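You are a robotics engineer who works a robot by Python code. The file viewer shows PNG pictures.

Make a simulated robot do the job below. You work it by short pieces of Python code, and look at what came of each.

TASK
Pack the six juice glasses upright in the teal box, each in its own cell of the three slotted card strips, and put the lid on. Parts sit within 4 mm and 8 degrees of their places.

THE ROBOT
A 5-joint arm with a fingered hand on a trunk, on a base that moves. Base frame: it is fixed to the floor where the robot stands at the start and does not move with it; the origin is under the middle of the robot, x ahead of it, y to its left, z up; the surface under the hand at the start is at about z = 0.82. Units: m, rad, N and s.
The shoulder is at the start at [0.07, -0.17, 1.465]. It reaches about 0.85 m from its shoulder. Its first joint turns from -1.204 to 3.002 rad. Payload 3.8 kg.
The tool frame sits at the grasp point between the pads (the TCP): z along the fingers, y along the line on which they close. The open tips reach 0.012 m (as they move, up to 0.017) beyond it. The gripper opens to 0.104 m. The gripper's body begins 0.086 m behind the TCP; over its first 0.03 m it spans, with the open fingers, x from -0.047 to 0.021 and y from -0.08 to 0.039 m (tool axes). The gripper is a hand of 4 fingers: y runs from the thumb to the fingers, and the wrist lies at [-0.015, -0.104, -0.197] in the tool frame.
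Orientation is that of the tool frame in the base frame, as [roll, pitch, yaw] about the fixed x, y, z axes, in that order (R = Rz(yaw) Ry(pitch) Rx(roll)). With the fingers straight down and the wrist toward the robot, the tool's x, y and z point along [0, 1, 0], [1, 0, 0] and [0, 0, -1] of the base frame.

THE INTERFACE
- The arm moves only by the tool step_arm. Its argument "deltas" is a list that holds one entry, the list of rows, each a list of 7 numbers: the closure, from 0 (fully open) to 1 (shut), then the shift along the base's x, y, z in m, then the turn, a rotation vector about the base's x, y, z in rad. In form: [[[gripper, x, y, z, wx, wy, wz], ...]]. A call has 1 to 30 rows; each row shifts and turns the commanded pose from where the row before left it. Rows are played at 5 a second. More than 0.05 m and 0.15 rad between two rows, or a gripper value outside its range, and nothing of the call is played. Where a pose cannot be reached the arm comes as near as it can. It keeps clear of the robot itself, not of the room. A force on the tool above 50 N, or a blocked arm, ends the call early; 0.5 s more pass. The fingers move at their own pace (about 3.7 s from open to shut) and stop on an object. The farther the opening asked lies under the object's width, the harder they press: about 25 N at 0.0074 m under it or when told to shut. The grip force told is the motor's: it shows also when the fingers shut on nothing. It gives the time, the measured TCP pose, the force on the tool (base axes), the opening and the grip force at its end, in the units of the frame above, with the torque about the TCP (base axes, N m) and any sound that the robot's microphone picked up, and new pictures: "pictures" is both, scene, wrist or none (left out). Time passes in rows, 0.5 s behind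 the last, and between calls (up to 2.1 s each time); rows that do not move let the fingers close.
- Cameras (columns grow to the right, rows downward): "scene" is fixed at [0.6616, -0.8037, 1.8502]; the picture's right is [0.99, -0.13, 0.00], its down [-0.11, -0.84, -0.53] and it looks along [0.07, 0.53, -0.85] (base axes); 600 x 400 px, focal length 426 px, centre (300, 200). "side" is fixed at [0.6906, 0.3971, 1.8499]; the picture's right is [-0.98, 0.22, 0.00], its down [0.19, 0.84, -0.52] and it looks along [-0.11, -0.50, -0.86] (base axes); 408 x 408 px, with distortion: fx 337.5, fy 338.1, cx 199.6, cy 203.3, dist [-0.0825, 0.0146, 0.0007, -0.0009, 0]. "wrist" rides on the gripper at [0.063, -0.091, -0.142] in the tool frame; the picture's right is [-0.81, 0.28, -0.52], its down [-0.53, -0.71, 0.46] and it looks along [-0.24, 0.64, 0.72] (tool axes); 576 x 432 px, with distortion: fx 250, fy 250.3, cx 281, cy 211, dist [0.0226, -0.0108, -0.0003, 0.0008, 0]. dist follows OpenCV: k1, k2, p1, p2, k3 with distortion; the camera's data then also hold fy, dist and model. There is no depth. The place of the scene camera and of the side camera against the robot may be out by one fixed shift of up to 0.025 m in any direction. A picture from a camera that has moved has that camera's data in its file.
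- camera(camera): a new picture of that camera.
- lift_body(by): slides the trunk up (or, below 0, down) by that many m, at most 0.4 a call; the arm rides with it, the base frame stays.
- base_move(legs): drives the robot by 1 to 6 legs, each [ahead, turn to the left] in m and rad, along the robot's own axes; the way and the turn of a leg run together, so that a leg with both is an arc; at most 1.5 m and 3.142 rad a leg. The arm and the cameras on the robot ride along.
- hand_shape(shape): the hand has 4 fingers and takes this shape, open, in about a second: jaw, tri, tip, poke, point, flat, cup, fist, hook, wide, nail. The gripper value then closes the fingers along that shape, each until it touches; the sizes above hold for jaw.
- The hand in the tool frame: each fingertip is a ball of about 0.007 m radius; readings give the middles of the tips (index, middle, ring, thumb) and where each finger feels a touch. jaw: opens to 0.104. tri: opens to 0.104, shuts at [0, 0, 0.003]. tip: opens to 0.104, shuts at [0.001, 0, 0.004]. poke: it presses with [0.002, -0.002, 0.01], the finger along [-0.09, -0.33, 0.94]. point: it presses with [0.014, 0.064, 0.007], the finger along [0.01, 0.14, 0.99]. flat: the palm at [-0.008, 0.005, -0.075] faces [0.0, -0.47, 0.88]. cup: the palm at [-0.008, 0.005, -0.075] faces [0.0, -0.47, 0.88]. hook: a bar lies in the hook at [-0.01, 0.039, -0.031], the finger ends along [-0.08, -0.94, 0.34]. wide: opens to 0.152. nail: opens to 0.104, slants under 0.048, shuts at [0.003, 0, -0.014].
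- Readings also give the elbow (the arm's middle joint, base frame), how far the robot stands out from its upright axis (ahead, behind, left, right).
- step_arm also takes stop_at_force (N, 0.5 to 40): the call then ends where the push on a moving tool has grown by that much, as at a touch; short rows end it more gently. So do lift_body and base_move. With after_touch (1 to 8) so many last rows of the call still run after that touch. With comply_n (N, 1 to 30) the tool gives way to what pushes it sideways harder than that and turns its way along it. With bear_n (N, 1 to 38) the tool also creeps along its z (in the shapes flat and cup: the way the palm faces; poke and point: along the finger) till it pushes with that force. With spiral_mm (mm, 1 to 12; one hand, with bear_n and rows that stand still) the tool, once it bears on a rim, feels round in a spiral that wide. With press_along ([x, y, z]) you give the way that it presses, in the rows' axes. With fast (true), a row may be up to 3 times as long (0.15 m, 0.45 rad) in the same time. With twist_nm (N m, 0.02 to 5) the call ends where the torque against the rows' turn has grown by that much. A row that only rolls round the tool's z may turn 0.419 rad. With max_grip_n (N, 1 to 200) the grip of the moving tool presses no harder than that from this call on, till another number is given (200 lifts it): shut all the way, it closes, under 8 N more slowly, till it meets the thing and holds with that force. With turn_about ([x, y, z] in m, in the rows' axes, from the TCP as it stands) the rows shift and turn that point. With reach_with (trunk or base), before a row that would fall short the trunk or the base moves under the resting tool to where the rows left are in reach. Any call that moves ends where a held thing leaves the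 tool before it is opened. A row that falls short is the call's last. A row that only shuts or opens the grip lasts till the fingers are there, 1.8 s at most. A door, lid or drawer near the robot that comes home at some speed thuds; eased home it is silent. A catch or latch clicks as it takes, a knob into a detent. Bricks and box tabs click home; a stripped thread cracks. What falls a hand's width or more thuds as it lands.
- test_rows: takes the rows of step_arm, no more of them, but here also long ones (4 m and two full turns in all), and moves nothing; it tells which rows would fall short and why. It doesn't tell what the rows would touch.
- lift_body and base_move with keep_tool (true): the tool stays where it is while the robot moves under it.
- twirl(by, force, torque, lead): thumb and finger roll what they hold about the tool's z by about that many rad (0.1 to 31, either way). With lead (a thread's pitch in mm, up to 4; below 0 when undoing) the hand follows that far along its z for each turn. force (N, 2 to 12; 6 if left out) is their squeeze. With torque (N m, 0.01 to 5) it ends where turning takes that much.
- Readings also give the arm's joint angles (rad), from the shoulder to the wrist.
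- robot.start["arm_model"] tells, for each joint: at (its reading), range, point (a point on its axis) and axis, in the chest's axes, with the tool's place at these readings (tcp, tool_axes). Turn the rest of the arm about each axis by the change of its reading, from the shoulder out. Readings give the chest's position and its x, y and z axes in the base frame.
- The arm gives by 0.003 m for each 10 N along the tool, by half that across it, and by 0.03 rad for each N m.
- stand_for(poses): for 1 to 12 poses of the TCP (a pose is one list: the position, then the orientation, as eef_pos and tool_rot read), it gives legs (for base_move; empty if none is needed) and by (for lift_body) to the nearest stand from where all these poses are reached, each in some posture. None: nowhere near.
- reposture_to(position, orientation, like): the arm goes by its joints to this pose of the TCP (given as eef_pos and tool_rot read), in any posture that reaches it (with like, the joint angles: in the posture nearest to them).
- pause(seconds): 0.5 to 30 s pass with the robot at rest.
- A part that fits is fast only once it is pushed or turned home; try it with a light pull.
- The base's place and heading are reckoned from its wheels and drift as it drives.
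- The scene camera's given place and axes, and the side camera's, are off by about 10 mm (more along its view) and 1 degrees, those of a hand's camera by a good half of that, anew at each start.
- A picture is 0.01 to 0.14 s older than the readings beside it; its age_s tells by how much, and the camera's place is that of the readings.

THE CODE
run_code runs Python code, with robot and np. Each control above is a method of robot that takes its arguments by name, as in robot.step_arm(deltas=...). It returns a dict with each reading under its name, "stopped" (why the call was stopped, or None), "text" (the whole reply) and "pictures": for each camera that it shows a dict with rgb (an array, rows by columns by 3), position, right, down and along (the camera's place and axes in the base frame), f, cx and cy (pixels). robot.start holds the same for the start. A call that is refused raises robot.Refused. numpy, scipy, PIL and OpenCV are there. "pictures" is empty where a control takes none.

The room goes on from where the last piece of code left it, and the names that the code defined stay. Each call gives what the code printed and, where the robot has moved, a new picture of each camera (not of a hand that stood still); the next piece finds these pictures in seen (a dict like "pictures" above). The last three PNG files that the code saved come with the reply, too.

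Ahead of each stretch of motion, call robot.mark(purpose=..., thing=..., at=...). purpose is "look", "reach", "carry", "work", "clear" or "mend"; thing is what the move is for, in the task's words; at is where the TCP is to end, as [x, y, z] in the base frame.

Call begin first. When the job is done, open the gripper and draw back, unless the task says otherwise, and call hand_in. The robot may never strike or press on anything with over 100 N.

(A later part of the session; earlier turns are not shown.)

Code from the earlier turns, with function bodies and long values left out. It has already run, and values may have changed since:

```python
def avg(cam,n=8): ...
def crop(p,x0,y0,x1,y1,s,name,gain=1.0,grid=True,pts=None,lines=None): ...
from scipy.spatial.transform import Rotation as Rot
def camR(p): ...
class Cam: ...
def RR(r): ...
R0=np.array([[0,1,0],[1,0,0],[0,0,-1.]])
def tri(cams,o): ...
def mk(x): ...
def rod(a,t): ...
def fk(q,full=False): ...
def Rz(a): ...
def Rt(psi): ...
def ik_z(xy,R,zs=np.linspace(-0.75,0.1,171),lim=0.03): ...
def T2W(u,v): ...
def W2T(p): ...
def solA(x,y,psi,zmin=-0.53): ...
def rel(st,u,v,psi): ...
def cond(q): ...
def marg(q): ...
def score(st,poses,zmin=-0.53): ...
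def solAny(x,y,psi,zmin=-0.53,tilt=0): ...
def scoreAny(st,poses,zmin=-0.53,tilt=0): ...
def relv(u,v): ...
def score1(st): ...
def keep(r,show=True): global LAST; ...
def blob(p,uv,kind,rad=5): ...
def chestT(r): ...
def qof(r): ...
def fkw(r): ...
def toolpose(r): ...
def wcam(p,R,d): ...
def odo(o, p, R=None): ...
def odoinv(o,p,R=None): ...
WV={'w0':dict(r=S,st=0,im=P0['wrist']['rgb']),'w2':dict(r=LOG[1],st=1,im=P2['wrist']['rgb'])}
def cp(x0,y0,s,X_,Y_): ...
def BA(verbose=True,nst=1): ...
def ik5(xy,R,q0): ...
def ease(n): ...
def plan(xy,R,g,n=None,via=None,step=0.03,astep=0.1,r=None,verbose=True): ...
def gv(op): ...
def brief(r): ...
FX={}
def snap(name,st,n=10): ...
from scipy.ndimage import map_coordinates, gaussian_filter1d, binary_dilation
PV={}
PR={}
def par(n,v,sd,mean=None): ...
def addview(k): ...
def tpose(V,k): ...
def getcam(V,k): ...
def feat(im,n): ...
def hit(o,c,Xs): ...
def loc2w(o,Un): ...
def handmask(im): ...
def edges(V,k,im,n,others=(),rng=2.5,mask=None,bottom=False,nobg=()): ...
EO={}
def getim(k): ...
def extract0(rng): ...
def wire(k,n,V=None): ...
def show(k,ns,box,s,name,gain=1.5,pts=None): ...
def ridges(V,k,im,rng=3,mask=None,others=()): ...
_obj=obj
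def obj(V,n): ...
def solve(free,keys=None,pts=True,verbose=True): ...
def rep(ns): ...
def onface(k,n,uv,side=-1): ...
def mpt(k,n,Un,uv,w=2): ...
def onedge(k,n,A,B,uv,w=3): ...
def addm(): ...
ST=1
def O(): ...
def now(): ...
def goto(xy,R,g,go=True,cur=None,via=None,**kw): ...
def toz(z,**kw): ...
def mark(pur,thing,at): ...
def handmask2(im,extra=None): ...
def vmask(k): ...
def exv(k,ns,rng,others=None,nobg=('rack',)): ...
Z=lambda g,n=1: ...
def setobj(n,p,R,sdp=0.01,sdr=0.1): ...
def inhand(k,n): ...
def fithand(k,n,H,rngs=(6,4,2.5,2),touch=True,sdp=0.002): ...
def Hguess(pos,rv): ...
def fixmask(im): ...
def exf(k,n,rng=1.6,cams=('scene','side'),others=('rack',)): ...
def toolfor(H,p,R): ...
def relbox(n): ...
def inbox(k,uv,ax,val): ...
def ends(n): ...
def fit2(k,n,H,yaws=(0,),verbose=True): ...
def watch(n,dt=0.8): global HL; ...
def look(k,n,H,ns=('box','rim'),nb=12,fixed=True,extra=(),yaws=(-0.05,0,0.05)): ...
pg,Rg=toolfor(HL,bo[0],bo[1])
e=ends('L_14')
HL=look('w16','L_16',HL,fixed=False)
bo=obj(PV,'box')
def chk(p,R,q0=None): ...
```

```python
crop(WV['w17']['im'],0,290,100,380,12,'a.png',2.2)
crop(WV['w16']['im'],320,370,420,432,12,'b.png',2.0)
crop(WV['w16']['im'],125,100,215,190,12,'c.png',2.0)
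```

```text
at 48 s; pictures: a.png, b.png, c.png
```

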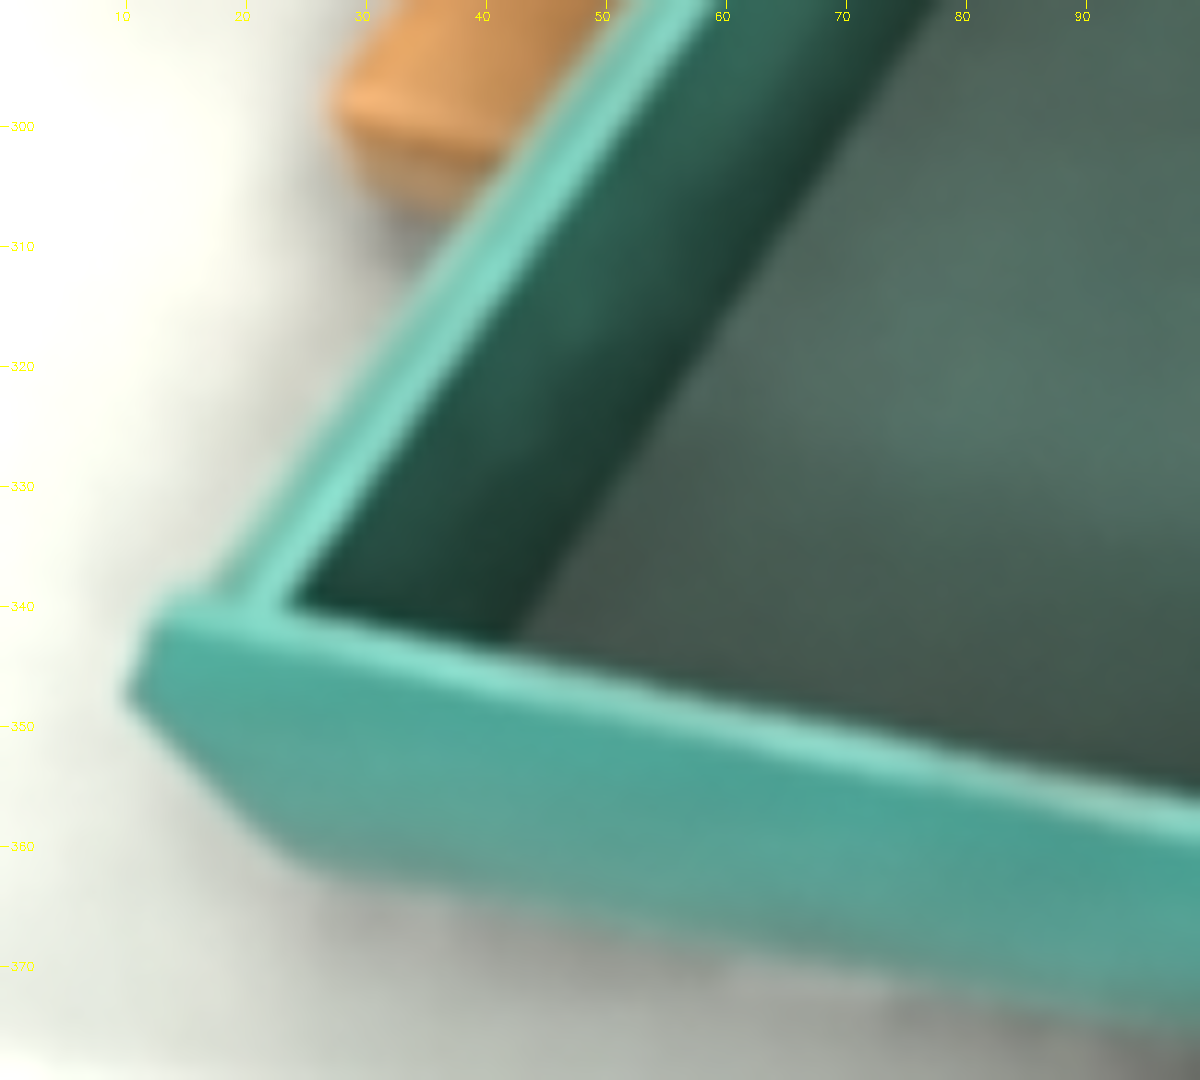

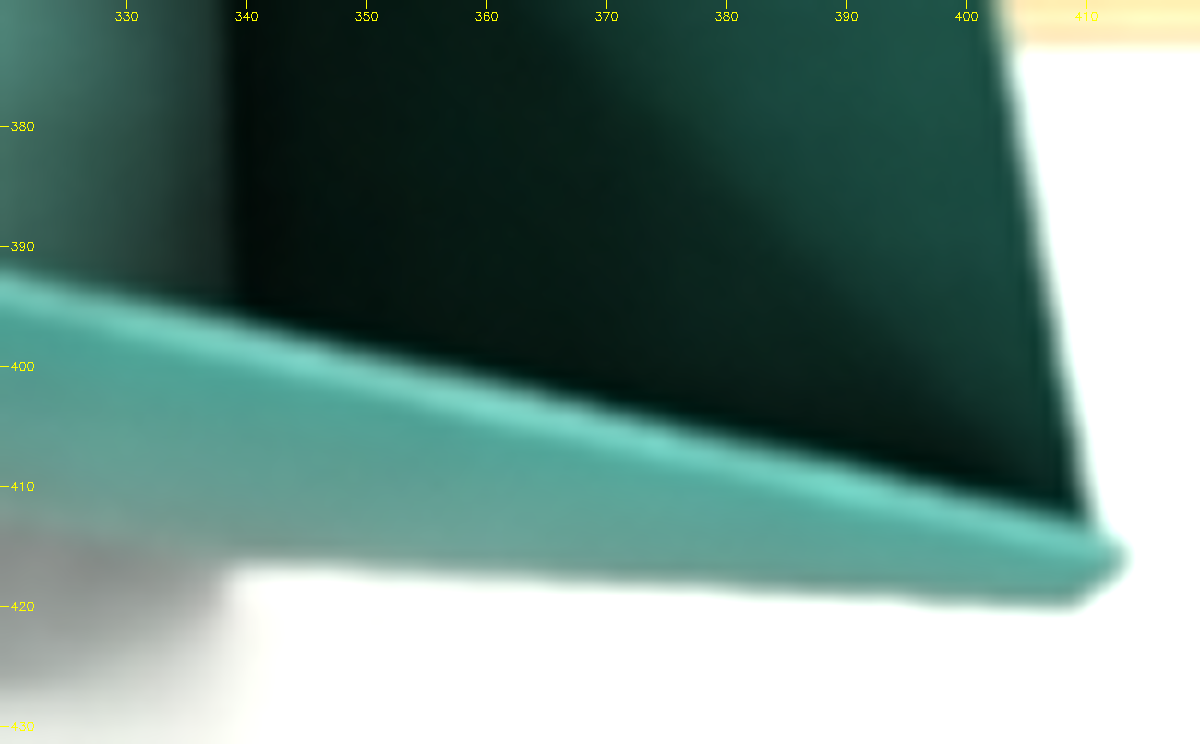

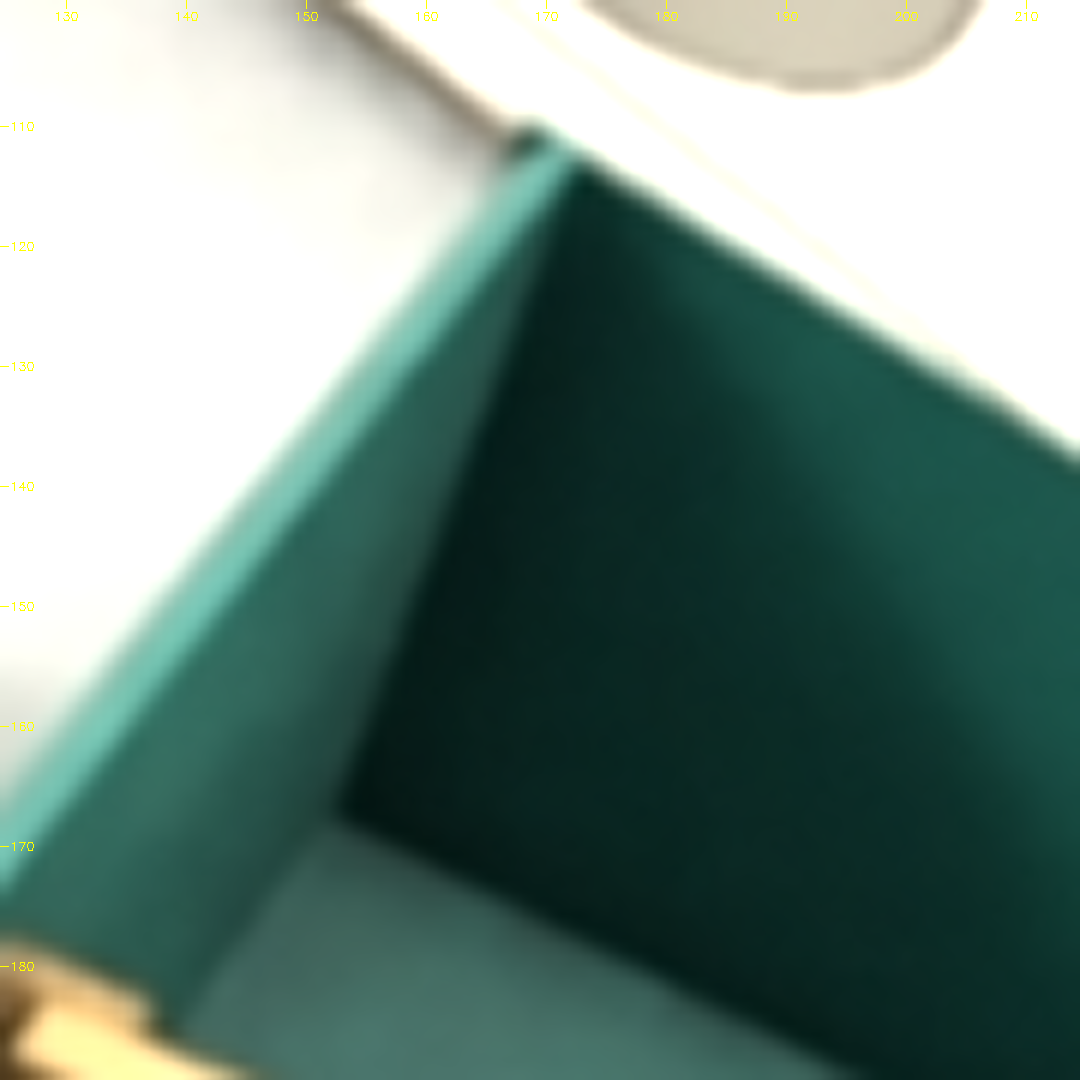

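```python
par('binS',[0.129,0.196,0.058,0.004],[0.005,0.005,0.005,0.002]);PR.pop('boxS');PV['bias'][0]=0
def obj(V,n):
    if n in('box','bin','bout','rim'):
        s=V['binS'];t={'bin':0,'box':0.0015,'rim':0.0015,'bout':s[3]}[n]
        return V['box'][:3],Rz(V['box'][3]),s[:3]+[2*t,2*t,0.002 if n!='bin' else 0]
    return _obj(V,n)
def findedge(F,uv,nr,tg,rng,thr):
    ts=np.arange(-rng-1.5,rng+1.51,0.25);Q=uv+ts[:,None,None]*nr+np.arange(-2,2.1,1)[None,:,None]*tg
    pr=map_coordinates(F,[Q[...,1],Q[...,0]],order=1).mean(1);g=-gaussian_filter1d(pr,2.,order=1,mode='nearest')*4;j=6+np.argmax(g[6:-6])
    if j in(6,len(g)-7) or g[j]<thr: return None
    return ts[j]+0.125*(g[j-1]-g[j+1])/(g[j-1]-2*g[j]+g[j+1])
def binedges(k,rng,mask,others=()):
    im=getim(k);c=getcam(PV,k);o=obj(PV,'bin');Lm=im[...,1];out=[];cl=(c.t-o[0])@o[1]
    teal=(im[...,1]>im[...,0]*1.12)&(im[...,2]>im[...,0])
    for ax in(0,1):
      for s in(-1,1):
        for top in(1,-1):
            j_=1-ax;m=14 if ax==0 else 20;Un=np.zeros((m,3));Un[:,2]=top;Un[:,j_]=s;Un[:,ax]=np.linspace(-0.93,0.93,m)
            Xs=loc2w(o,Un)
            if (((Xs-c.t)@c.R)[:,2]<0.03).any(): continue
            uv=c.proj(Xs);tg=np.gradient(uv,axis=0);tg/=np.linalg.norm(tg,axis=1)[:,None];nr=tg[:,::-1]*[1,-1]
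            dv=((c.proj(Xs+o[1][:,j_]*s*0.0012)-uv)*nr).sum(1);nr*=np.sign(dv)[:,None]
            far=cl[j_]*s<o[2][j_]/2
            ok=(uv[:,0]>8)&(uv[:,1]>8)&(uv[:,0]<567)&(uv[:,1]<423)
            if ax==0: ok&=np.abs(Un[:,0])>0.2
            if top==1:
                if far: Un[:,j_]=s*(1+np.where(np.abs(dv)<1.2,0.0008,0)/o[2][j_])
            else:
                B=(Xs-o[0])@o[1];Tp=B+(cl-B)*(-B[:,2:]/(cl[2]-B[:,2:]));ok&=(np.abs(Tp[:,:2])<o[2][:2]/2-0.005).all(1)
            for n2 in others:
                p2,R2,s2=obj(PV,n2);h_,tn=hit((p2+[0,0,0.004],R2,s2+0.008),c.t,Xs);ok&=~h_
            for i in np.where(ok)[0]:
                a=(uv[i]-4*nr[i]).astype(int)
                if mask[int(uv[i,1]),int(uv[i,0])] or not teal[a[1],a[0]]: continue
                t=findedge(-Lm if top==1 else Lm,uv[i],nr[i],tg[i],rng,3 if top==1 else 2)
                if t is not None: out.append(np.r_[Un[i],uv[i]+t*nr[i],nr[i]])
    return np.array(out).reshape(-1,7)
_feat=feat
def feat(im,n): return -im[...,0] if n=='bout' else _feat(im,n)
for kk in [kk for kk in EO if kk[0][0]=='w' and kk[1] in('box','rim')]: del EO[kk]
BV={'w0':[],'w2':[],'w3':[],'w4':[],'w7':['L_7'],'w8':['L_8'],'w9':['L_9'],'w11':['L_11'],'w14':['L_14'],'w15':['L_15'],'w16':['L_16'],'w17':['L_b']}
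for n in ('ew10','ew12','ew13'): PR.pop(n,None)
for rng in (3,2):
    for k,ot in BV.items():
        m=vmask(k);EO[k,'bin']=binedges(k,rng,m,ot)
        E=edges(PV,k,getim(k),'bout',ot,rng,m);EO[k,'bout']=E[(np.abs(E[:,0])==1)&(np.abs(E[:,1])==1)&(E[:,2]<0.7)][::2]
    exv('w17',['L_b'],rng,others=['L_b'],nobg=());E=EO['w17','L_b'];EO['w17','L_b']=E[np.abs(E[:,1])<0.88]
    sd=solve(list(PR),verbose=rng==2)
rep(['wr','odo1','box','binS','sS','M','N','lid','lidS','bias']+[n for n in PR if n[0]=='e']);relbox('L_b');bo=obj(PV,'box')
show('w17',['L_b','bin'],(0,130,400,432),3,'a.png')
```

```text
scene/box n56 -0.00/0.11; scene/rack n40 -0.07/0.07; scene/lid n45 -0.01/0.04; side/box n34 0.02/0.27; side/rack n35 0.08/0.11; side/lid n28 -0.00/0.04; w2/rack n38 -0.02/0.07; w2/L n25 -0.05/0.12; w2/M n30 -0.03/0.05; w2/N n5 0.13/0.16; w3/rack n52 -0.03/0.07; w3/L n28 -0.01/0.18; w3/M n34 -0.12/0.13; w3/N n21 0.00/0.04; w4/rack n13 0.01/0.04; w4/L n39 0.05/0.08; w4/M n46 0.04/0.08; w4/N n6 -0.01/0.11; w5/rack n7 -0.02/0.07; w5/L n56 0.05/0.11; w5/M n52 0.10/0.12; w7/L_7 n73 0.07/0.13; w7/rack n42 -0.00/0.06; w7/M n36 -0.05/0.10; w7/N n10 -0.07/0.09; scene:w7/L_7 n15 0.03/0.07; side:w7/L_7 n6 0.02/0.06; side/L n18 -0.06/0.23; side/M n3 -0.01/0.06; side/N n3 -0.09/0.09; w8/L_8 n70 -0.01/0.07; scene:w8/L_8 n4 -0.67/0.67; side:w8/L_8 n13 -0.14/0.14; w14/L_14 n68 -0.04/0.08; scene:w14/L_14 n5 -0.37/0.37; side:w14/L_14 n11 -0.08/0.08; w17/L_b n42 -0.08/0.13; w0/bin n60 0.06/0.08; w0/bout n2 -0.18/0.18; w2/bin n13 0.41/0.41; w2/bout n2 -0.20/0.20; w3/bin n50 0.05/0.14; w3/bout n2 -0.28/0.28; w4/bin n13 0.07/0.07; w4/bout n6 -0.39/0.39; w7/bin n45 0.00/0.09; w7/bout n3 -0.37/0.37; w8/bin n44 -0.06/0.08; w8/bout n4 0.02/0.11; w9/bin n52 0.00/0.09; w9/bout n8 -0.05/0.09; w11/bin n50 0.01/0.08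; w14/bin n55 0.00/0.12; w14/bout n7 0.02/0.05; w15/bin n54 -0.08/0.11; w15/bout n9 0.05/0.05; w16/bin n67 0.02/0.08; w16/bout n12 0.03/0.08; w17/bin n72 -0.01/0.10; w17/bout n9 -0.06/0.06; cost 122.55966237831052
wr [-0.0033  0.0078 -0.0014 -0.0013  0.0051 -0.0062] [0.0005 0.0007 0.0007 0.0013 0.0012 0.0011]
odo1 [ 0.0072 -0.0098 -0.0073] [0.0008 0.0007 0.0019]
box [ 0.5624 -0.0773  0.8825  0.112 ] [0.0008 0.0007 0.0008 0.0024]
binS [0.1297 0.1962 0.0579 0.0031] [0.0003 0.0004 0.0002 0.0001]
sS [0.0032 0.1944 0.1253 0.0559] [0.0001 0.0006 0.001  0.0004]
M [ 0.5189  0.1748  0.8823  0.1108 -0.0002 -0.0043] [0.001  0.0009 0.0012 0.0025 0.0019 0.0031]
N [ 0.4649  0.1687  0.8823  0.1111 -0.0004  0.0052] [0.001  0.0009 0.0034 0.004  0.002  0.0048]
lid [ 0.9532 -0.4853  0.8735  0.0651] [0.0016 0.0013 0.0019 0.0038]
lidS [0.1442 0.2124 0.05  ] [0.0012 0.0013 0.005 ]
bias [-0.      0.6465 -0.1117] [0.4    0.0881 0.1319]
ew0 [-0.0003 -0.0002  0.0002  0.      0.0001  0.0003] [0.0005 0.0005 0.0004 0.0009 0.0009 0.001 ]
ew2 [-0.0007 -0.0002  0.     -0.0003  0.0006  0.0001] [0.0003 0.0004 0.0004 0.0009 0.0009 0.0008]
ew3 [ 0.0007  0.0001 -0.0003 -0.0001 -0.0003 -0.0003] [0.0003 0.0003 0.0004 0.0008 0.0009 0.0007]
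ew4 [-0.0001  0.0001  0.0004 -0.0003  0.0001  0.0002] [0.0003 0.0003 0.0003 0.0009 0.0009 0.0007]
ew5 [-0.0003 -0.0004  0.0001 -0.     -0.      0.0002] [0.0003 0.0003 0.0003 0.0009 0.0009 0.0008]
ew7 [-0.0001  0.0003 -0.      0.0003 -0.0001 -0.0004] [0.0002 0.0003 0.0003 0.0008 0.0009 0.0007]
ew8 [ 0.0002  0.0009 -0.0006  0.0005 -0.0002 -0.0001] [0.0002 0.0002 0.0003 0.0009 0.001  0.0008]
ew9 [ 0.0007  0.0003  0.0002  0.0001 -0.0002 -0.0001] [0.0002 0.0002 0.0002 0.0009 0.0009 0.0007]
ew11 [ 0.0001  0.0005  0.0003 -0.     -0.     -0.0001] [0.0002 0.0002 0.0003 0.0009 0.001  0.0008]
ew14 [ 0.0003 -0.0001  0.0002 -0.0002 -0.     -0.0003] [0.0002 0.0002 0.0002 0.0009 0.0009 0.0007]
ew15 [ 0.     -0.     -0.0009  0.0002  0.0001 -0.0006] [0.0002 0.0002 0.0002 0.0009 0.0009 0.0007]
ew16 [-0.0007 -0.0004  0.0002 -0.0001  0.0001  0.0006] [0.0002 0.0002 0.0002 0.0009 0.0009 0.0006]
ew17 [-0.0004 -0.0009  0.0002 -0.0003 -0.0001  0.0004] [0.0002 0.0002 0.0002 0.0009 0.0009 0.0007]
in box [ 0.6213 -0.332  -2.2997] [-0.     -0.0015 -0.0017] 
 bottom ends [[  0.8652  96.8623 -58.2198]
 [  0.5434 -97.5292 -58.2152]]
at 48 s; pictures: a.png
```

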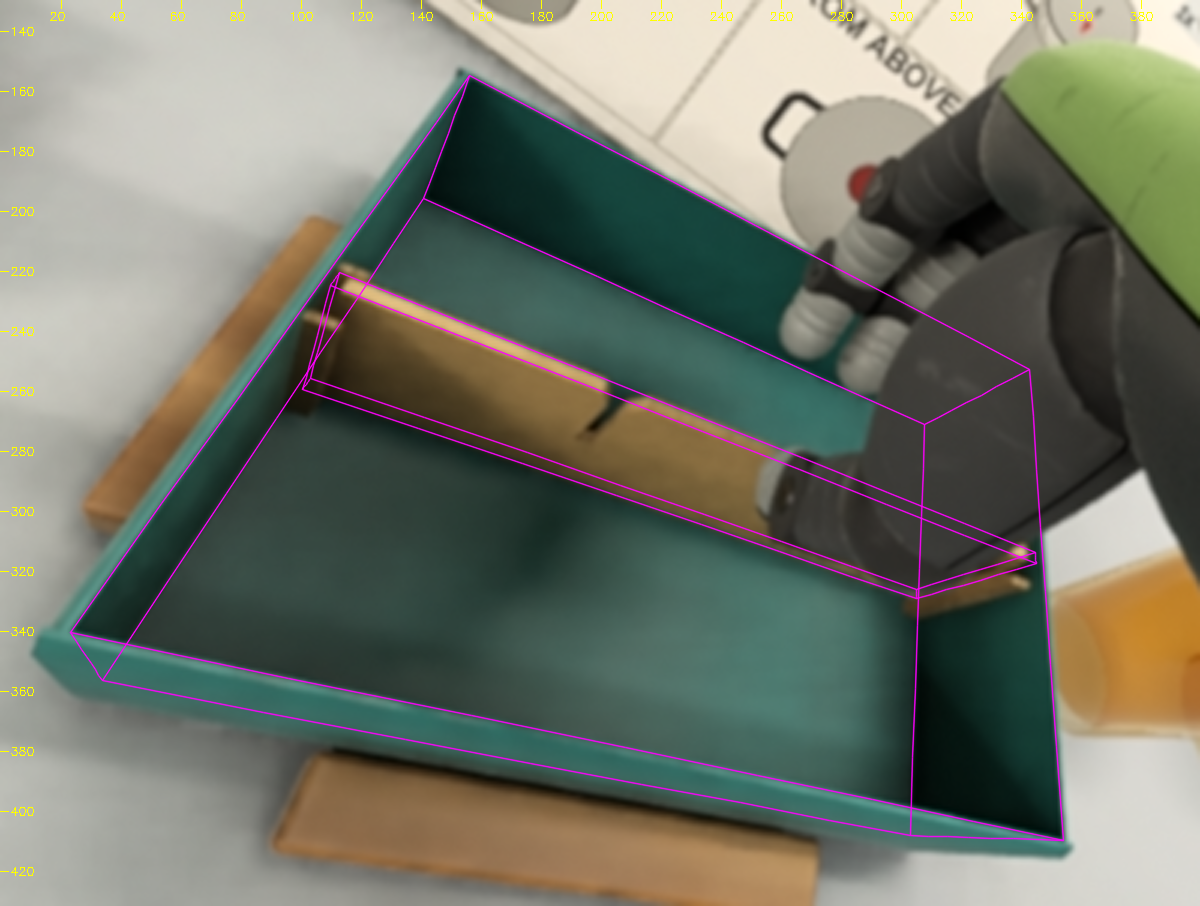

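```python
for n in 'MN':
  o=obj(PV,n)
  for tl in(0,-0.05,-0.08):
    for yw in(0,-0.03,-0.06):
        print(n,tl,yw,chk(o[0]+o[1]@[0,0.023,0],Rt(PV[n][3]+yw)@rod([1,0,0],tl))[-1:])
o=obj(PV,'M');pg=o[0]+o[1]@[0.0005,0.023,-0.0135];Rg=Rt(PV['M'][3]-0.03)@rod([1,0,0],-0.06)
rows,ps=goto(pg,Rg,gv(0.022),go=False,cur=tpose(PV,'w17'))
```

```text
M 0 0 [(np.float64(-0.364), array([-1.09,  2.51,  2.29, -0.91,  2.67]), np.float64(0.055), np.float64(0.178))]
M 0 -0.03 [(np.float64(-0.374), array([-1.13,  2.55,  2.27, -0.94,  2.74]), np.float64(0.017), np.float64(0.162))]
M 0 -0.06 [(np.float64(-0.732), array([ 0.07,  0.17,  0.79, -0.24,  0.29]), np.float64(0.576), np.float64(0.007))]
M -0.05 0 [(np.float64(-0.344), array([-1.03,  2.46,  2.35, -0.97,  2.62]), np.float64(0.102), np.float64(0.173))]
M -0.05 -0.03 [(np.float64(-0.353), array([-1.08,  2.51,  2.33, -1.  ,  2.69]), np.float64(0.06), np.float64(0.159))]
M -0.05 -0.06 [(np.float64(-0.365), array([-1.13,  2.55,  2.31, -1.03,  2.76]), np.float64(0.015), np.float64(0.141))]
M -0.08 0 [(np.float64(-0.332), array([-1.  ,  2.43,  2.38, -1.  ,  2.58]), np.float64(0.132), np.float64(0.17))]
M -0.08 -0.03 [(np.float64(-0.341), array([-1.04,  2.48,  2.37, -1.03,  2.65]), np.float64(0.088), np.float64(0.157))]
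M -0.08 -0.06 [(np.float64(-0.352), array([-1.1 ,  2.53,  2.35, -1.06,  2.73]), np.float64(0.04), np.float64(0.14))]
N 0 0 [(np.float64(-0.345), array([-1.05,  2.36,  2.49, -1.08,  2.51]), np.float64(0.024), np.float64(0.153))]
N 0 -0.03 [(np.float64(-0.351), array([-1.08,  2.4 ,  2.48, -1.1 ,  2.58]), np.float64(0.032), np.float64(0.145))]
N 0 -0.06 [(np.float64(-0.358), array([-1.12,  2.45,  2.47, -1.13,  2.66]), np.float64(0.032), np.float64(0.135))]
N -0.05 0 []
N -0.05 -0.03 [(np.float64(-0.603), array([-0.35,  0.27,  1.69, -0.67,  0.4 ]), np.float64(0.668), np.float64(0.036))]
N -0.05 -0.06 [(np.float64(-0.544), array([-0.39,  0.32,  1.93, -0.88,  0.47]), np.float64(0.587), np.float64(0.063))]
N -0.08 0 [(np.float64(-0.637), array([-0.32,  0.24,  1.53, -0.51,  0.35]), np.float64(0.642), np.float64(0.02))]
N -0.08 -0.03 [(np.float64(-0.551), array([-0.41,  0.32,  1.9 , -0.8 ,  0.45]), np.float64(0.616), np.float64(0.053))]
N -0.08 -0.06 [(np.float64(-0.505), array([-0.42,  0.37,  2.07, -0.96,  0.52]), np.float64(0.447), np.float64(0.08))]
n 13 z [0.907 0.909 0.912 0.918 0.927 0.938 0.952 0.965 0.976 0.984 0.988 0.989 0.988] q [-1.0647  2.4997  2.3433 -1.006   2.678 ] marg 0.066 cond 0.159
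at 48 s; pictures: scene, wrist, side
```

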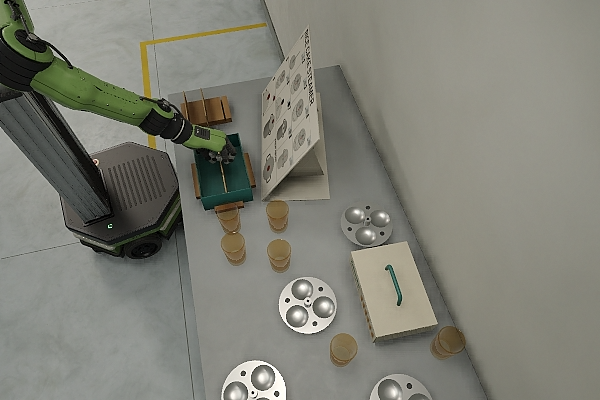

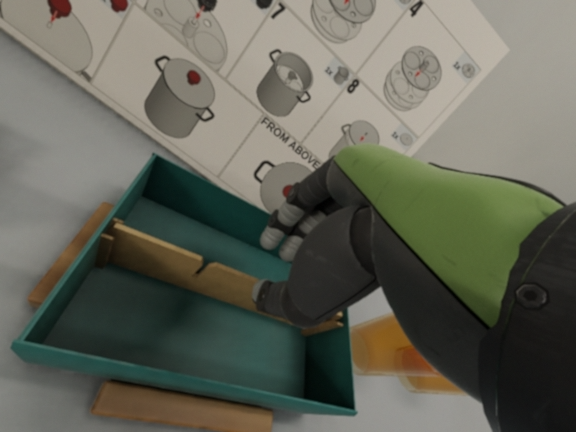

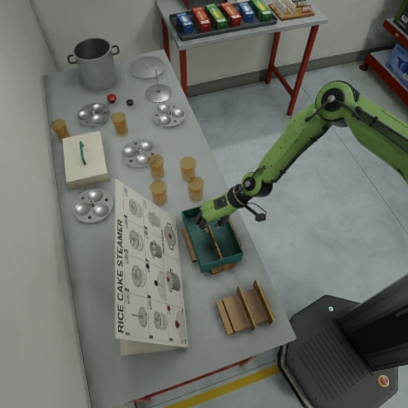

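```python
mark('reach','first short slotted card strip',np.r_[pg[:2],0.868])
goto(pg,Rg,gv(0.022),cur=tpose(PV,'w17'))
toz(0.868)
snap('w18',1);addview('w18')
for rng in (4,2):
    exv('w18',['rack','M','N'],rng); sd=solve(['ew18','M','N','sS'],verbose=False)
rep(['M','N','sS','ew18'])
p,R=tpose(PV,'w18');o=obj(PV,'M');e=(p-o[0])@o[1];print('tcp in strip',e,Rot.from_matrix(R@(o[1]@R0).T).as_rotvec())
show('w18',['M','N'],(120,170,440,432),4,'a.png')
```

```text
n 13 z [0.907 0.909 0.912 0.918 0.927 0.938 0.952 0.965 0.976 0.984 0.988 0.989 0.988] q [-1.0647  2.4997  2.3433 -1.006   2.678 ] marg 0.066 cond 0.159
{'stopped': None, 'clock': 50.8, 'eef_pos': [0.5091, 0.2071, 0.9891], 'tool_rot': [3.073, 0.001, 1.658], 'force': [-0.1, -0.2, 0.1], 'wrist_torque': [0.02, 0.01, 0.0], 'opening': 0.0223, 'finger_force': 0.1, 'fingertips': [[0.0094, 0.0181, 0.0039], [-0.0089, 0.0181, 0.0046], [-0.0251, -0.0073, -0.0564], [0.0006, -0.0188, 0.0036]], 'joint angles': [-1.065, 2.499, 0.0, 2.344, 0.0, -1.016, 2.676], "joints allow a turn about the tool's z of": [0.0, 0.0], 'trunk travel left (down, up)': [-0.79, 0.15], 'chest position': [0.021, 0.345, 1.3364]}
err [ 1.0995 -0.1092] [-0.0017 -0.0086 -0.0007] z 0.9887500196149501
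{'stopped': None, 'clock': 52.8, 'eef_pos': [0.5097, 0.2077, 0.8687], 'tool_rot': [3.077, -0.004, 1.662], 'force': [0.7, -1.1, 0.0], 'wrist_torque': [0.01, 0.02, -0.03], 'opening': 0.0223, 'finger_force': 0.1, 'fingertips': [[0.0094, 0.0181, 0.0039], [-0.0089, 0.0181, 0.0046], [-0.0251, -0.0073, -0.0564], [0.0006, -0.0188, 0.0036]], 'joint angles': [-1.058, 2.498, 0.0, 2.346, 0.0, -1.007, 2.676], 'trunk travel left (down, up)': [-0.669, 0.271], 'chest position': [0.0218, 0.3465, 1.2166]}
M [ 0.519   0.1744  0.8816  0.111  -0.0003 -0.0054] [0.0001 0.0003 0.0004 0.0008 0.0018 0.0023]
N [ 0.465   0.1682  0.8816  0.1129  0.0001 -0.0017] [0.0001 0.0003 0.0006 0.0012 0.0019 0.0032]
sS [0.0032 0.1944 0.1265 0.056 ] [0.     0.0001 0.0005 0.0001]
ew18 [ 0.0005 -0.0008  0.0004  0.0001  0.      0.0008] [0.0002 0.0001 0.0002 0.0009 0.001  0.0009]
tcp in strip [ 0.0026  0.024  -0.0118] [ 0.0089 -0.0588 -0.0271]
at 53 s; pictures: scene, wrist, side, a.png
```

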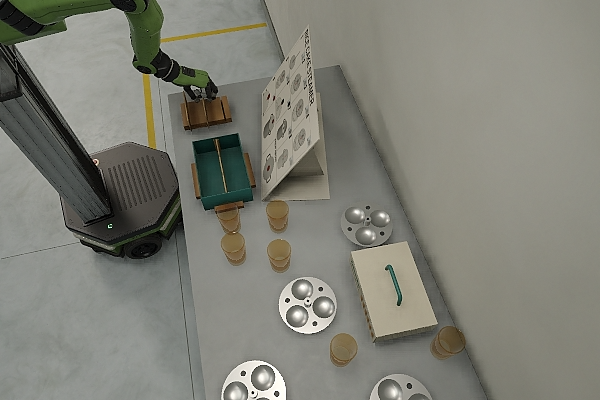

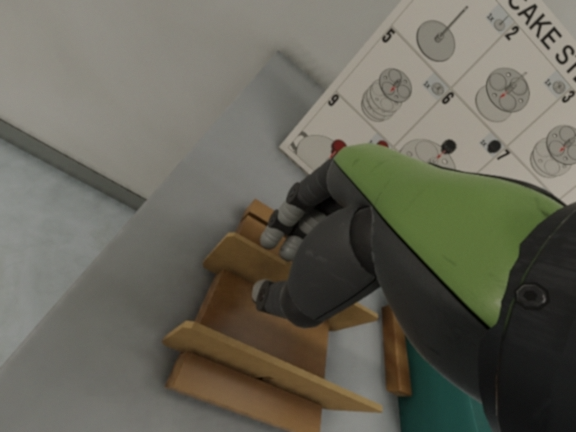

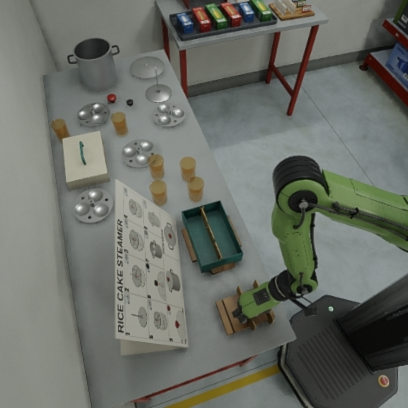

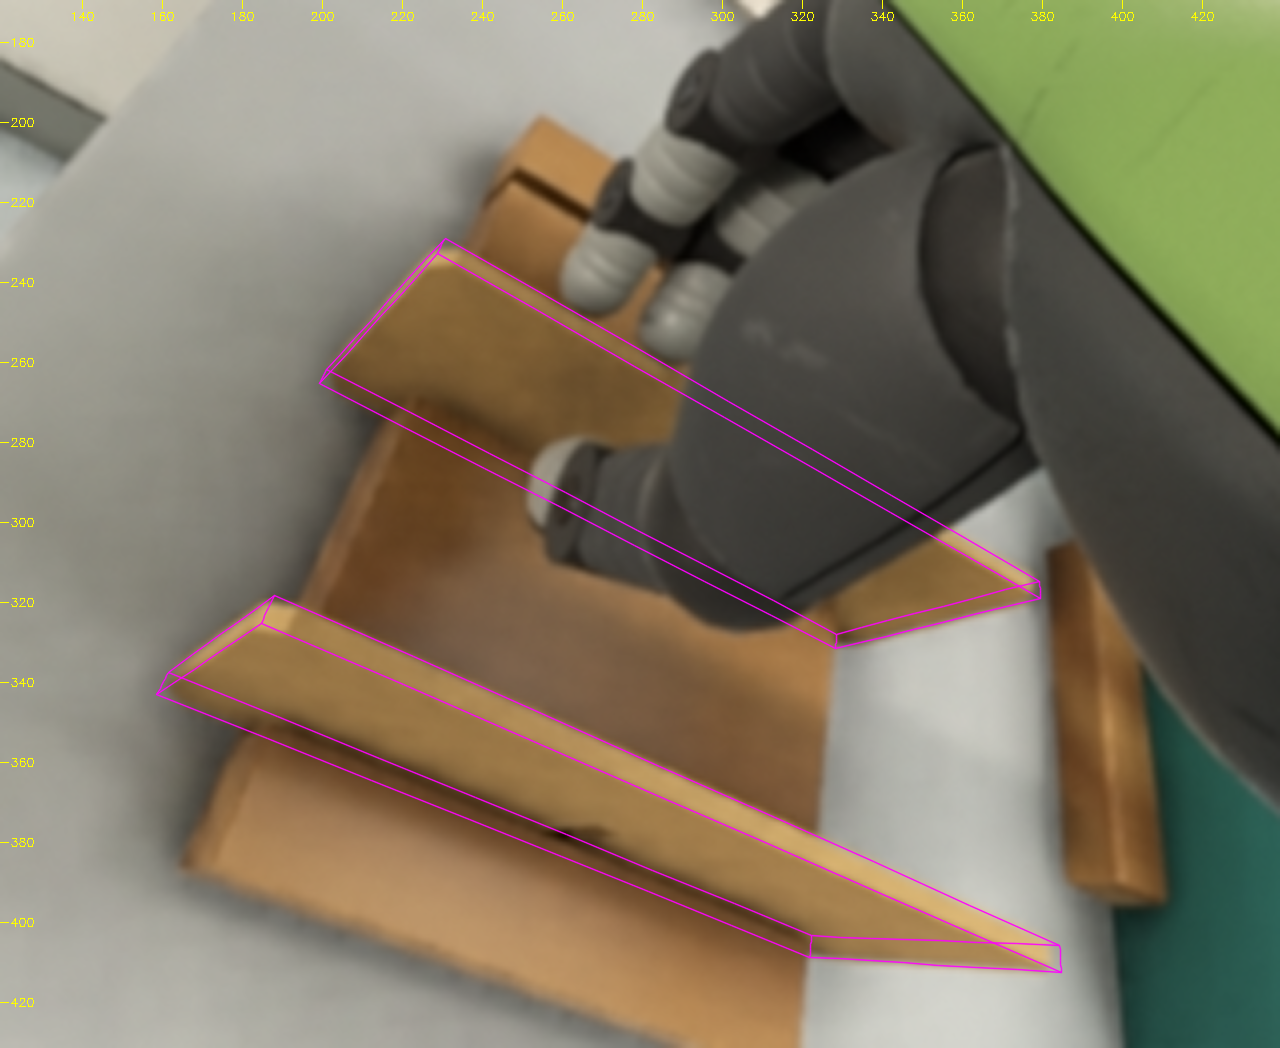

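```python
brief(robot.step_arm(deltas=Z(1.0),max_grip_n=6))
HM_=inhand('w18','M');print(HM_[0]*1000,Rot.from_matrix(HM_[1]@R0).as_rotvec())
Hg=Hguess(HM_[0],[0.08,0,-0.08])
slot1=bo[0]+bo[1]@[0.0005,-0.0334,-0.002]
pg,Rg=toolfor(Hg,slot1,bo[1]@Rz(np.pi/2))
rows,ps=goto(pg,Rg,1.0,go=False)
print(LAST['finger_force'],ps[:,2].min())
```

```text
{'stopped': None, 'clock': 54.8, 'eef_pos': [0.5103, 0.2092, 0.869], 'tool_rot': [3.077, -0.003, 1.661], 'force': [0.0, 0.1, 1.3], 'mean force': [-0.22, -0.14, 0.18], 'wrist_torque': [0.02, 0.02, -0.02], 'opening': 0.0, 'finger_force': 6.0, 'fingertips': [[0.0096, 0.0045, 0.004], [-0.009, 0.0037, 0.004], [-0.025, -0.0065, -0.0636], [0.0006, -0.0109, 0.0032]], 'touch': [[0.008, -0.0005, 0.004], [-0.0096, -0.0013, 0.0025], None, [0.0005, -0.0038, 0.0029]], 'joint angles': [-1.065, 2.505, 0.0, 2.34, 0.0, -1.007, 2.683], "joints allow a turn about the tool's z of": [0.0, 0.0], 'trunk travel left (down, up)': [-0.669, 0.271], 'chest position': [0.0216, 0.3463, 1.2166]}
[-24.03    -1.2895 -11.9287] [ 0.0594 -0.0022 -0.0271]
n 21 z [0.878 0.884 0.884 0.877 0.864 0.848 0.832 0.819 0.811 0.808 0.809 0.814 0.823 0.835 0.85  0.866 0.884 0.903 0.921 0.937 0.95 ] q [-1.0352  1.919   0.7713  1.5494  0.8101] marg 0.117 cond 0.176
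6.0 0.807786929907924
at 55 s; pictures: scene, wrist, side
```

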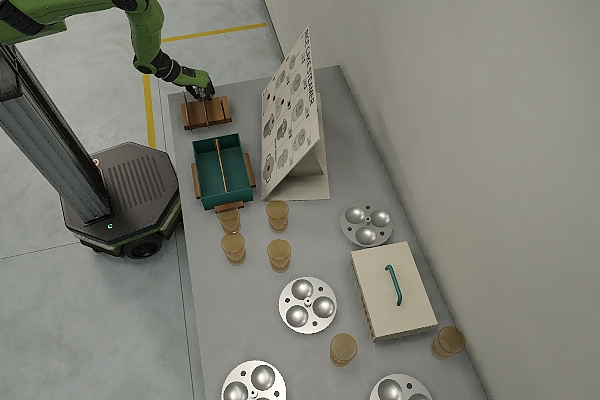

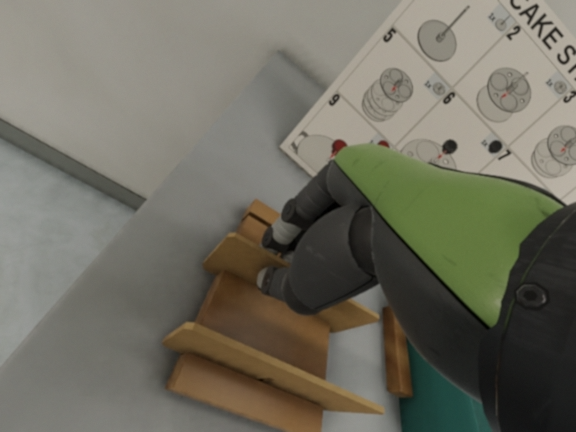

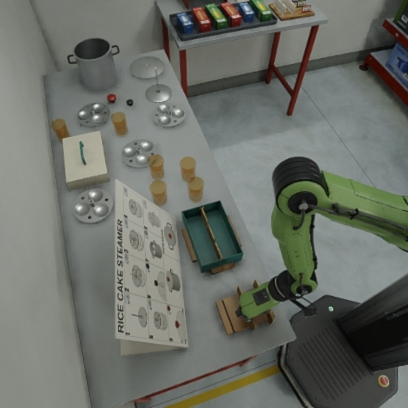

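```python
def touchH(H,r=None):
    """move the guessed strip plane onto the felt touches"""
    t=(r or LAST)['touch'];fs=[np.array(a) for a in t[:2] if a is not None]
    if not fs or t[3] is None: return H
    m=(np.mean(fs,0)+t[3])/2;n=H[1][:,0];return H[0]+n*((m-H[0])@n),H[1]
def locbox(k,others=(),rngs=(4,2.5,2),verbose=True):
    m=vmask(k)
    for rng in rngs:
        EO[k,'bin']=binedges(k,rng,m,others);solve(['e'+k],[(k,'bin')],False,verbose and rng==rngs[-1])
    if verbose: print('e',PV['e'+k])
def look(k,n,H,nb=12,yaws=(-0.05,0,0.05),others=('L_b',),box=True):
    snap(k,ST,nb);addview(k);p,R=tpose(PV,k);setobj(n,p+R@H[0],R@H[1])
    if box: locbox(k,list(others)+[n])
    H2=fit2(k,n,touchH(H),yaws)
    if box: relbox(n)
    return H2
mark('carry','first short slotted card strip',pg)
brief(robot.lift_body(by=0.134))
H1=look('w19','M_19',HM_,yaws=(-0.15,-0.1,-0.05,0,0.05),box=False)
show('w19',['M_19'],(170,190,420,380),5,'a.png')
crop(FX['w19']['scene'],170,30,240,110,12,'b.png',1.3,lines=wire('scene','M_19'))
```

```text
{'stopped': None, 'clock': 57.0, 'eef_pos': [0.5107, 0.2086, 1.0014], 'tool_rot': [3.079, 0.0, 1.659], 'force': [0.6, -0.7, -0.4], 'wrist_torque': [-0.01, 0.02, 0.03], 'opening': 0.0, 'finger_force': 6.2, 'fingertips': [[0.0096, 0.0045, 0.004], [-0.0091, 0.0055, 0.004], [-0.0255, -0.0035, -0.0653], [0.0, -0.0098, 0.0022]], 'touch': [[0.0081, -0.0013, 0.004], [-0.0083, 0.0, 0.0036], None, [-0.0001, -0.0034, 0.0025]], 'joint angles': [-1.065, 2.505, 0.0, 2.34, 0.0, -1.007, 2.683], 'trunk travel left (down, up)': [-0.803, 0.137], 'chest position': [0.0211, 0.3455, 1.3506]}
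t 57.0 score 35 in hand [-23.7015  -1.5741 -13.3625] [ 0.0663 -0.0428 -0.0371]
at 57 s; pictures: scene, wrist, side, a.png, b.png
```

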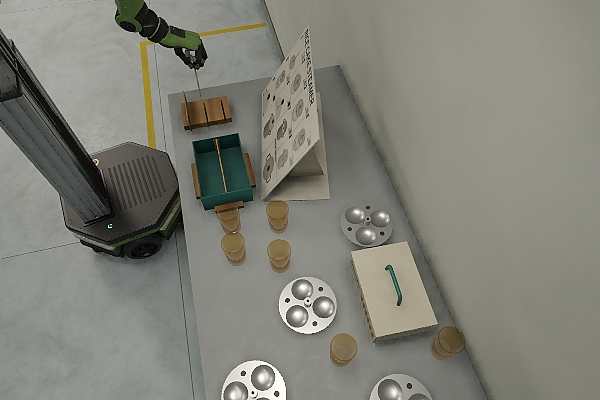

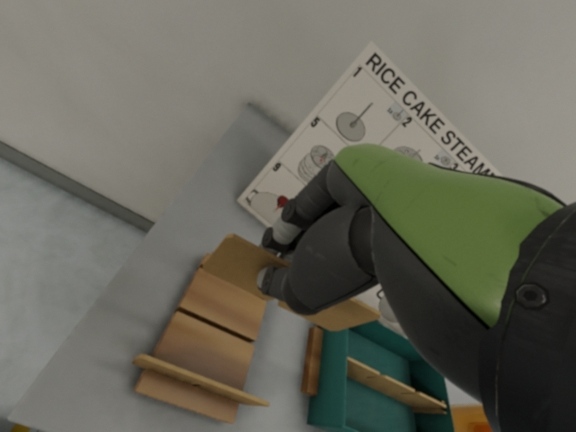

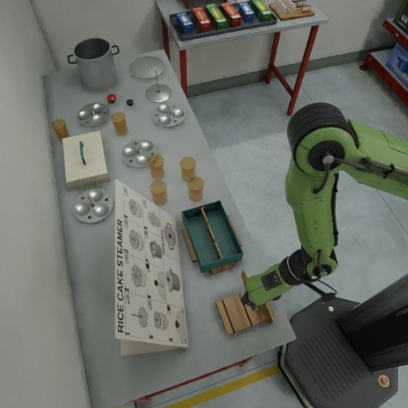

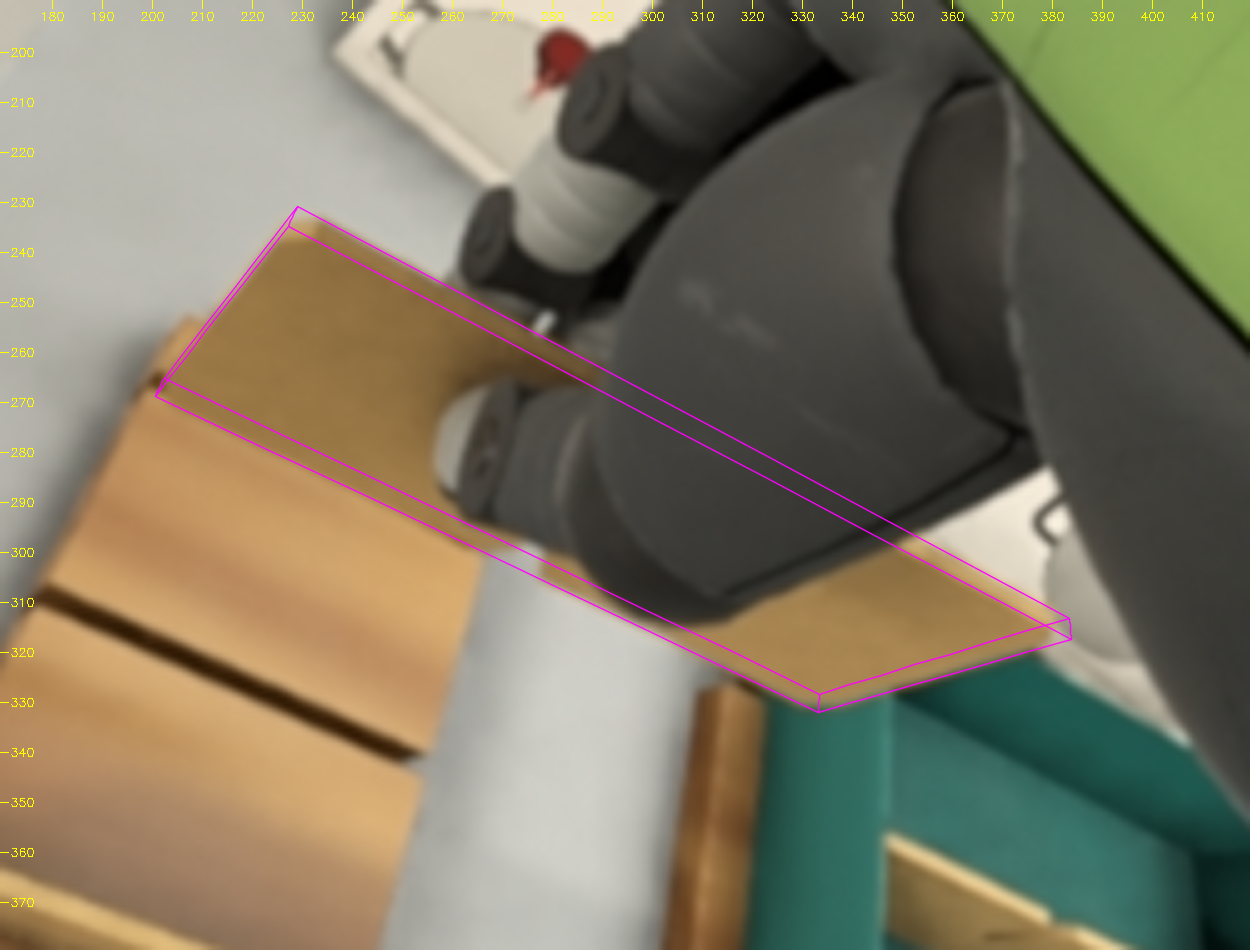

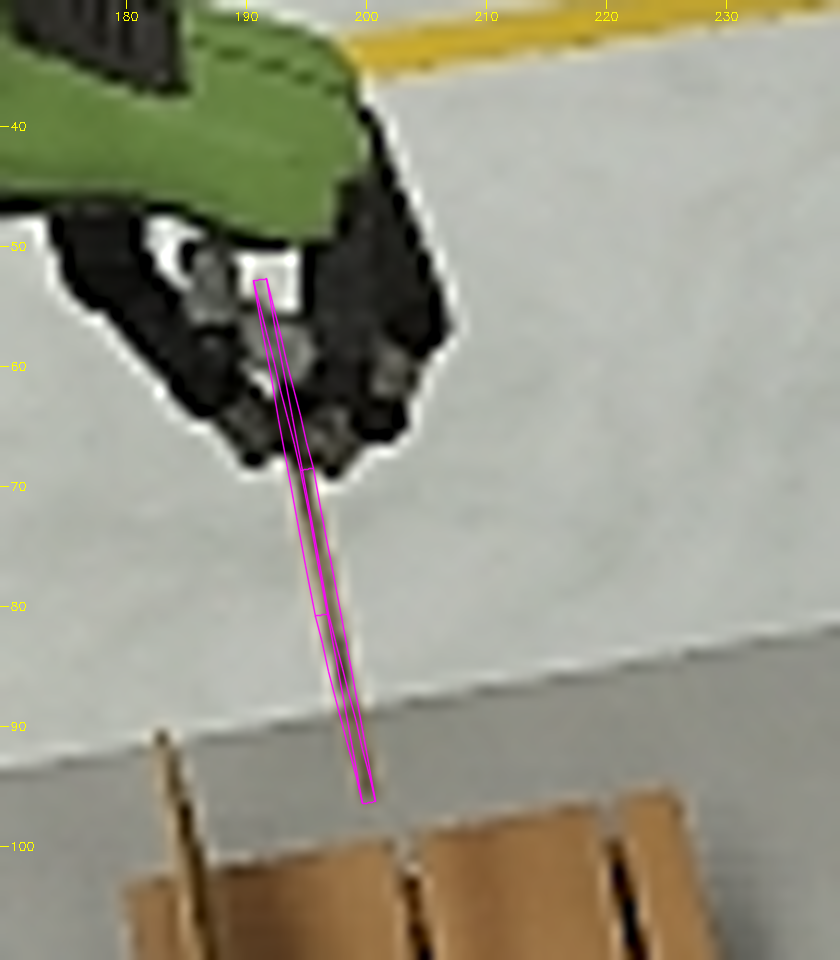

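```python
Rs=bo[1]@Rz(np.pi/2)
def relbox(n):
    bo=obj(PV,'box');o=obj(PV,n);Rr=bo[1].T@o[1]@(Rz(-np.pi/2) if n[0] in 'MN' else np.eye(3))
    print('in box',(o[0]-bo[0])@bo[1]*1000,Rot.from_matrix(Rr).as_rotvec(),'\n bottom ends',ends(n).ravel(),'mid',ends(n).mean(0))
pg,Rg=toolfor(H1,slot1,Rs)
rows,ps=goto(pg,Rg,1.0,go=False)
assert ps[:,2].min()>0.938
goto(pg,Rg,1.0)
toz(0.945)
H1=look('w20','M_20',H1,nb=16)
show('w20',['M_20','bin','L_b'],(130,130,430,400),4,'a.png')
crop(WV['w20']['im'],130,130,430,400,4,'b.png',1.7)
crop(FX['w20']['scene'],180,120,270,220,10,'c.png',1.4,lines=wire('scene','M_20'))
```

```text
n 22 z [1.011 1.018 1.018 1.011 0.999 0.984 0.969 0.957 0.948 0.944 0.944 0.948 0.956 0.966 0.98  0.995 1.012 1.03  1.049 1.067 1.083 1.096] q [-1.0707  1.9612  0.7167  1.6256  0.8115] marg 0.081 cond 0.176
n 22 z [1.011 1.018 1.018 1.011 0.999 0.984 0.969 0.957 0.948 0.944 0.944 0.948 0.956 0.966 0.98  0.995 1.012 1.03  1.049 1.067 1.083 1.096] q [-1.0707  1.9612  0.7167  1.6256  0.8115] marg 0.081 cond 0.176
{'stopped': None, 'clock': 61.9, 'eef_pos': [0.5351, -0.1005, 1.0955], 'tool_rot': [3.077, -0.05, -3.058], 'force': [-0.4, 0.2, -0.5], 'wrist_torque': [0.01, 0.0, -0.01], 'opening': 0.0, 'finger_force': 6.3, 'fingertips': [[0.0089, 0.0034, 0.0059], [-0.0079, 0.0053, 0.0045], [-0.0255, -0.0035, -0.0653], [0.0, -0.0092, 0.0014]], 'touch': [[0.0077, -0.0007, 0.0032], [-0.0092, 0.0006, 0.0028], None, [-0.0003, -0.0043, 0.003]], 'joint angles': [-1.075, 1.963, 0.0, 0.717, 0.0, 1.625, 0.813], "joints allow a turn about the tool's z of": [0.0, 0.0], 'trunk travel left (down, up)': [-0.803, 0.137], 'chest position': [0.0217, 0.3454, 1.3514]}
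err [-0.4406 -0.07  ] [-0.0015  0.0052  0.0003] z 1.0958385916289757
{'stopped': None, 'clock': 64.2, 'eef_pos': [0.5368, -0.0997, 0.9456], 'tool_rot': [3.08, -0.048, -3.059], 'force': [-0.6, 0.0, -0.3], 'wrist_torque': [-0.04, 0.0, -0.02], 'opening': 0.0, 'finger_force': 6.1, 'fingertips': [[0.0089, 0.0034, 0.0059], [-0.0091, 0.0051, 0.0038], [-0.0255, -0.0035, -0.0653], [0.0004, -0.0099, 0.0032]], 'touch': [[0.0081, -0.0008, 0.0034], [-0.0098, -0.0011, 0.0032], None, [-0.0005, -0.0045, 0.0028]], 'joint angles': [-1.073, 1.963, 0.0, 0.716, 0.0, 1.625, 0.813], 'trunk travel left (down, up)': [-0.652, 0.288], 'chest position': [0.0202, 0.3451, 1.2013]}
w20/bin n53 -0.03/0.09; cost 5.467571467044421
e [-0.0013  0.     -0.0004 -0.0003  0.0002  0.0007]
t 64.2 score 51 in hand [-22.9869  -1.2025 -14.5574] [ 0.1323 -0.0279 -0.0548]
in box [ -1.3174 -32.7559  76.7843] [-0.0684  0.0187  0.02  ] 
 bottom ends [-65.5324 -37.8148  22.179   60.8791 -35.3634  19.7256] mid [ -2.3267 -36.5891  20.9523]
at 64 s; pictures: scene, wrist, side, a.png, b.png, c.png
```

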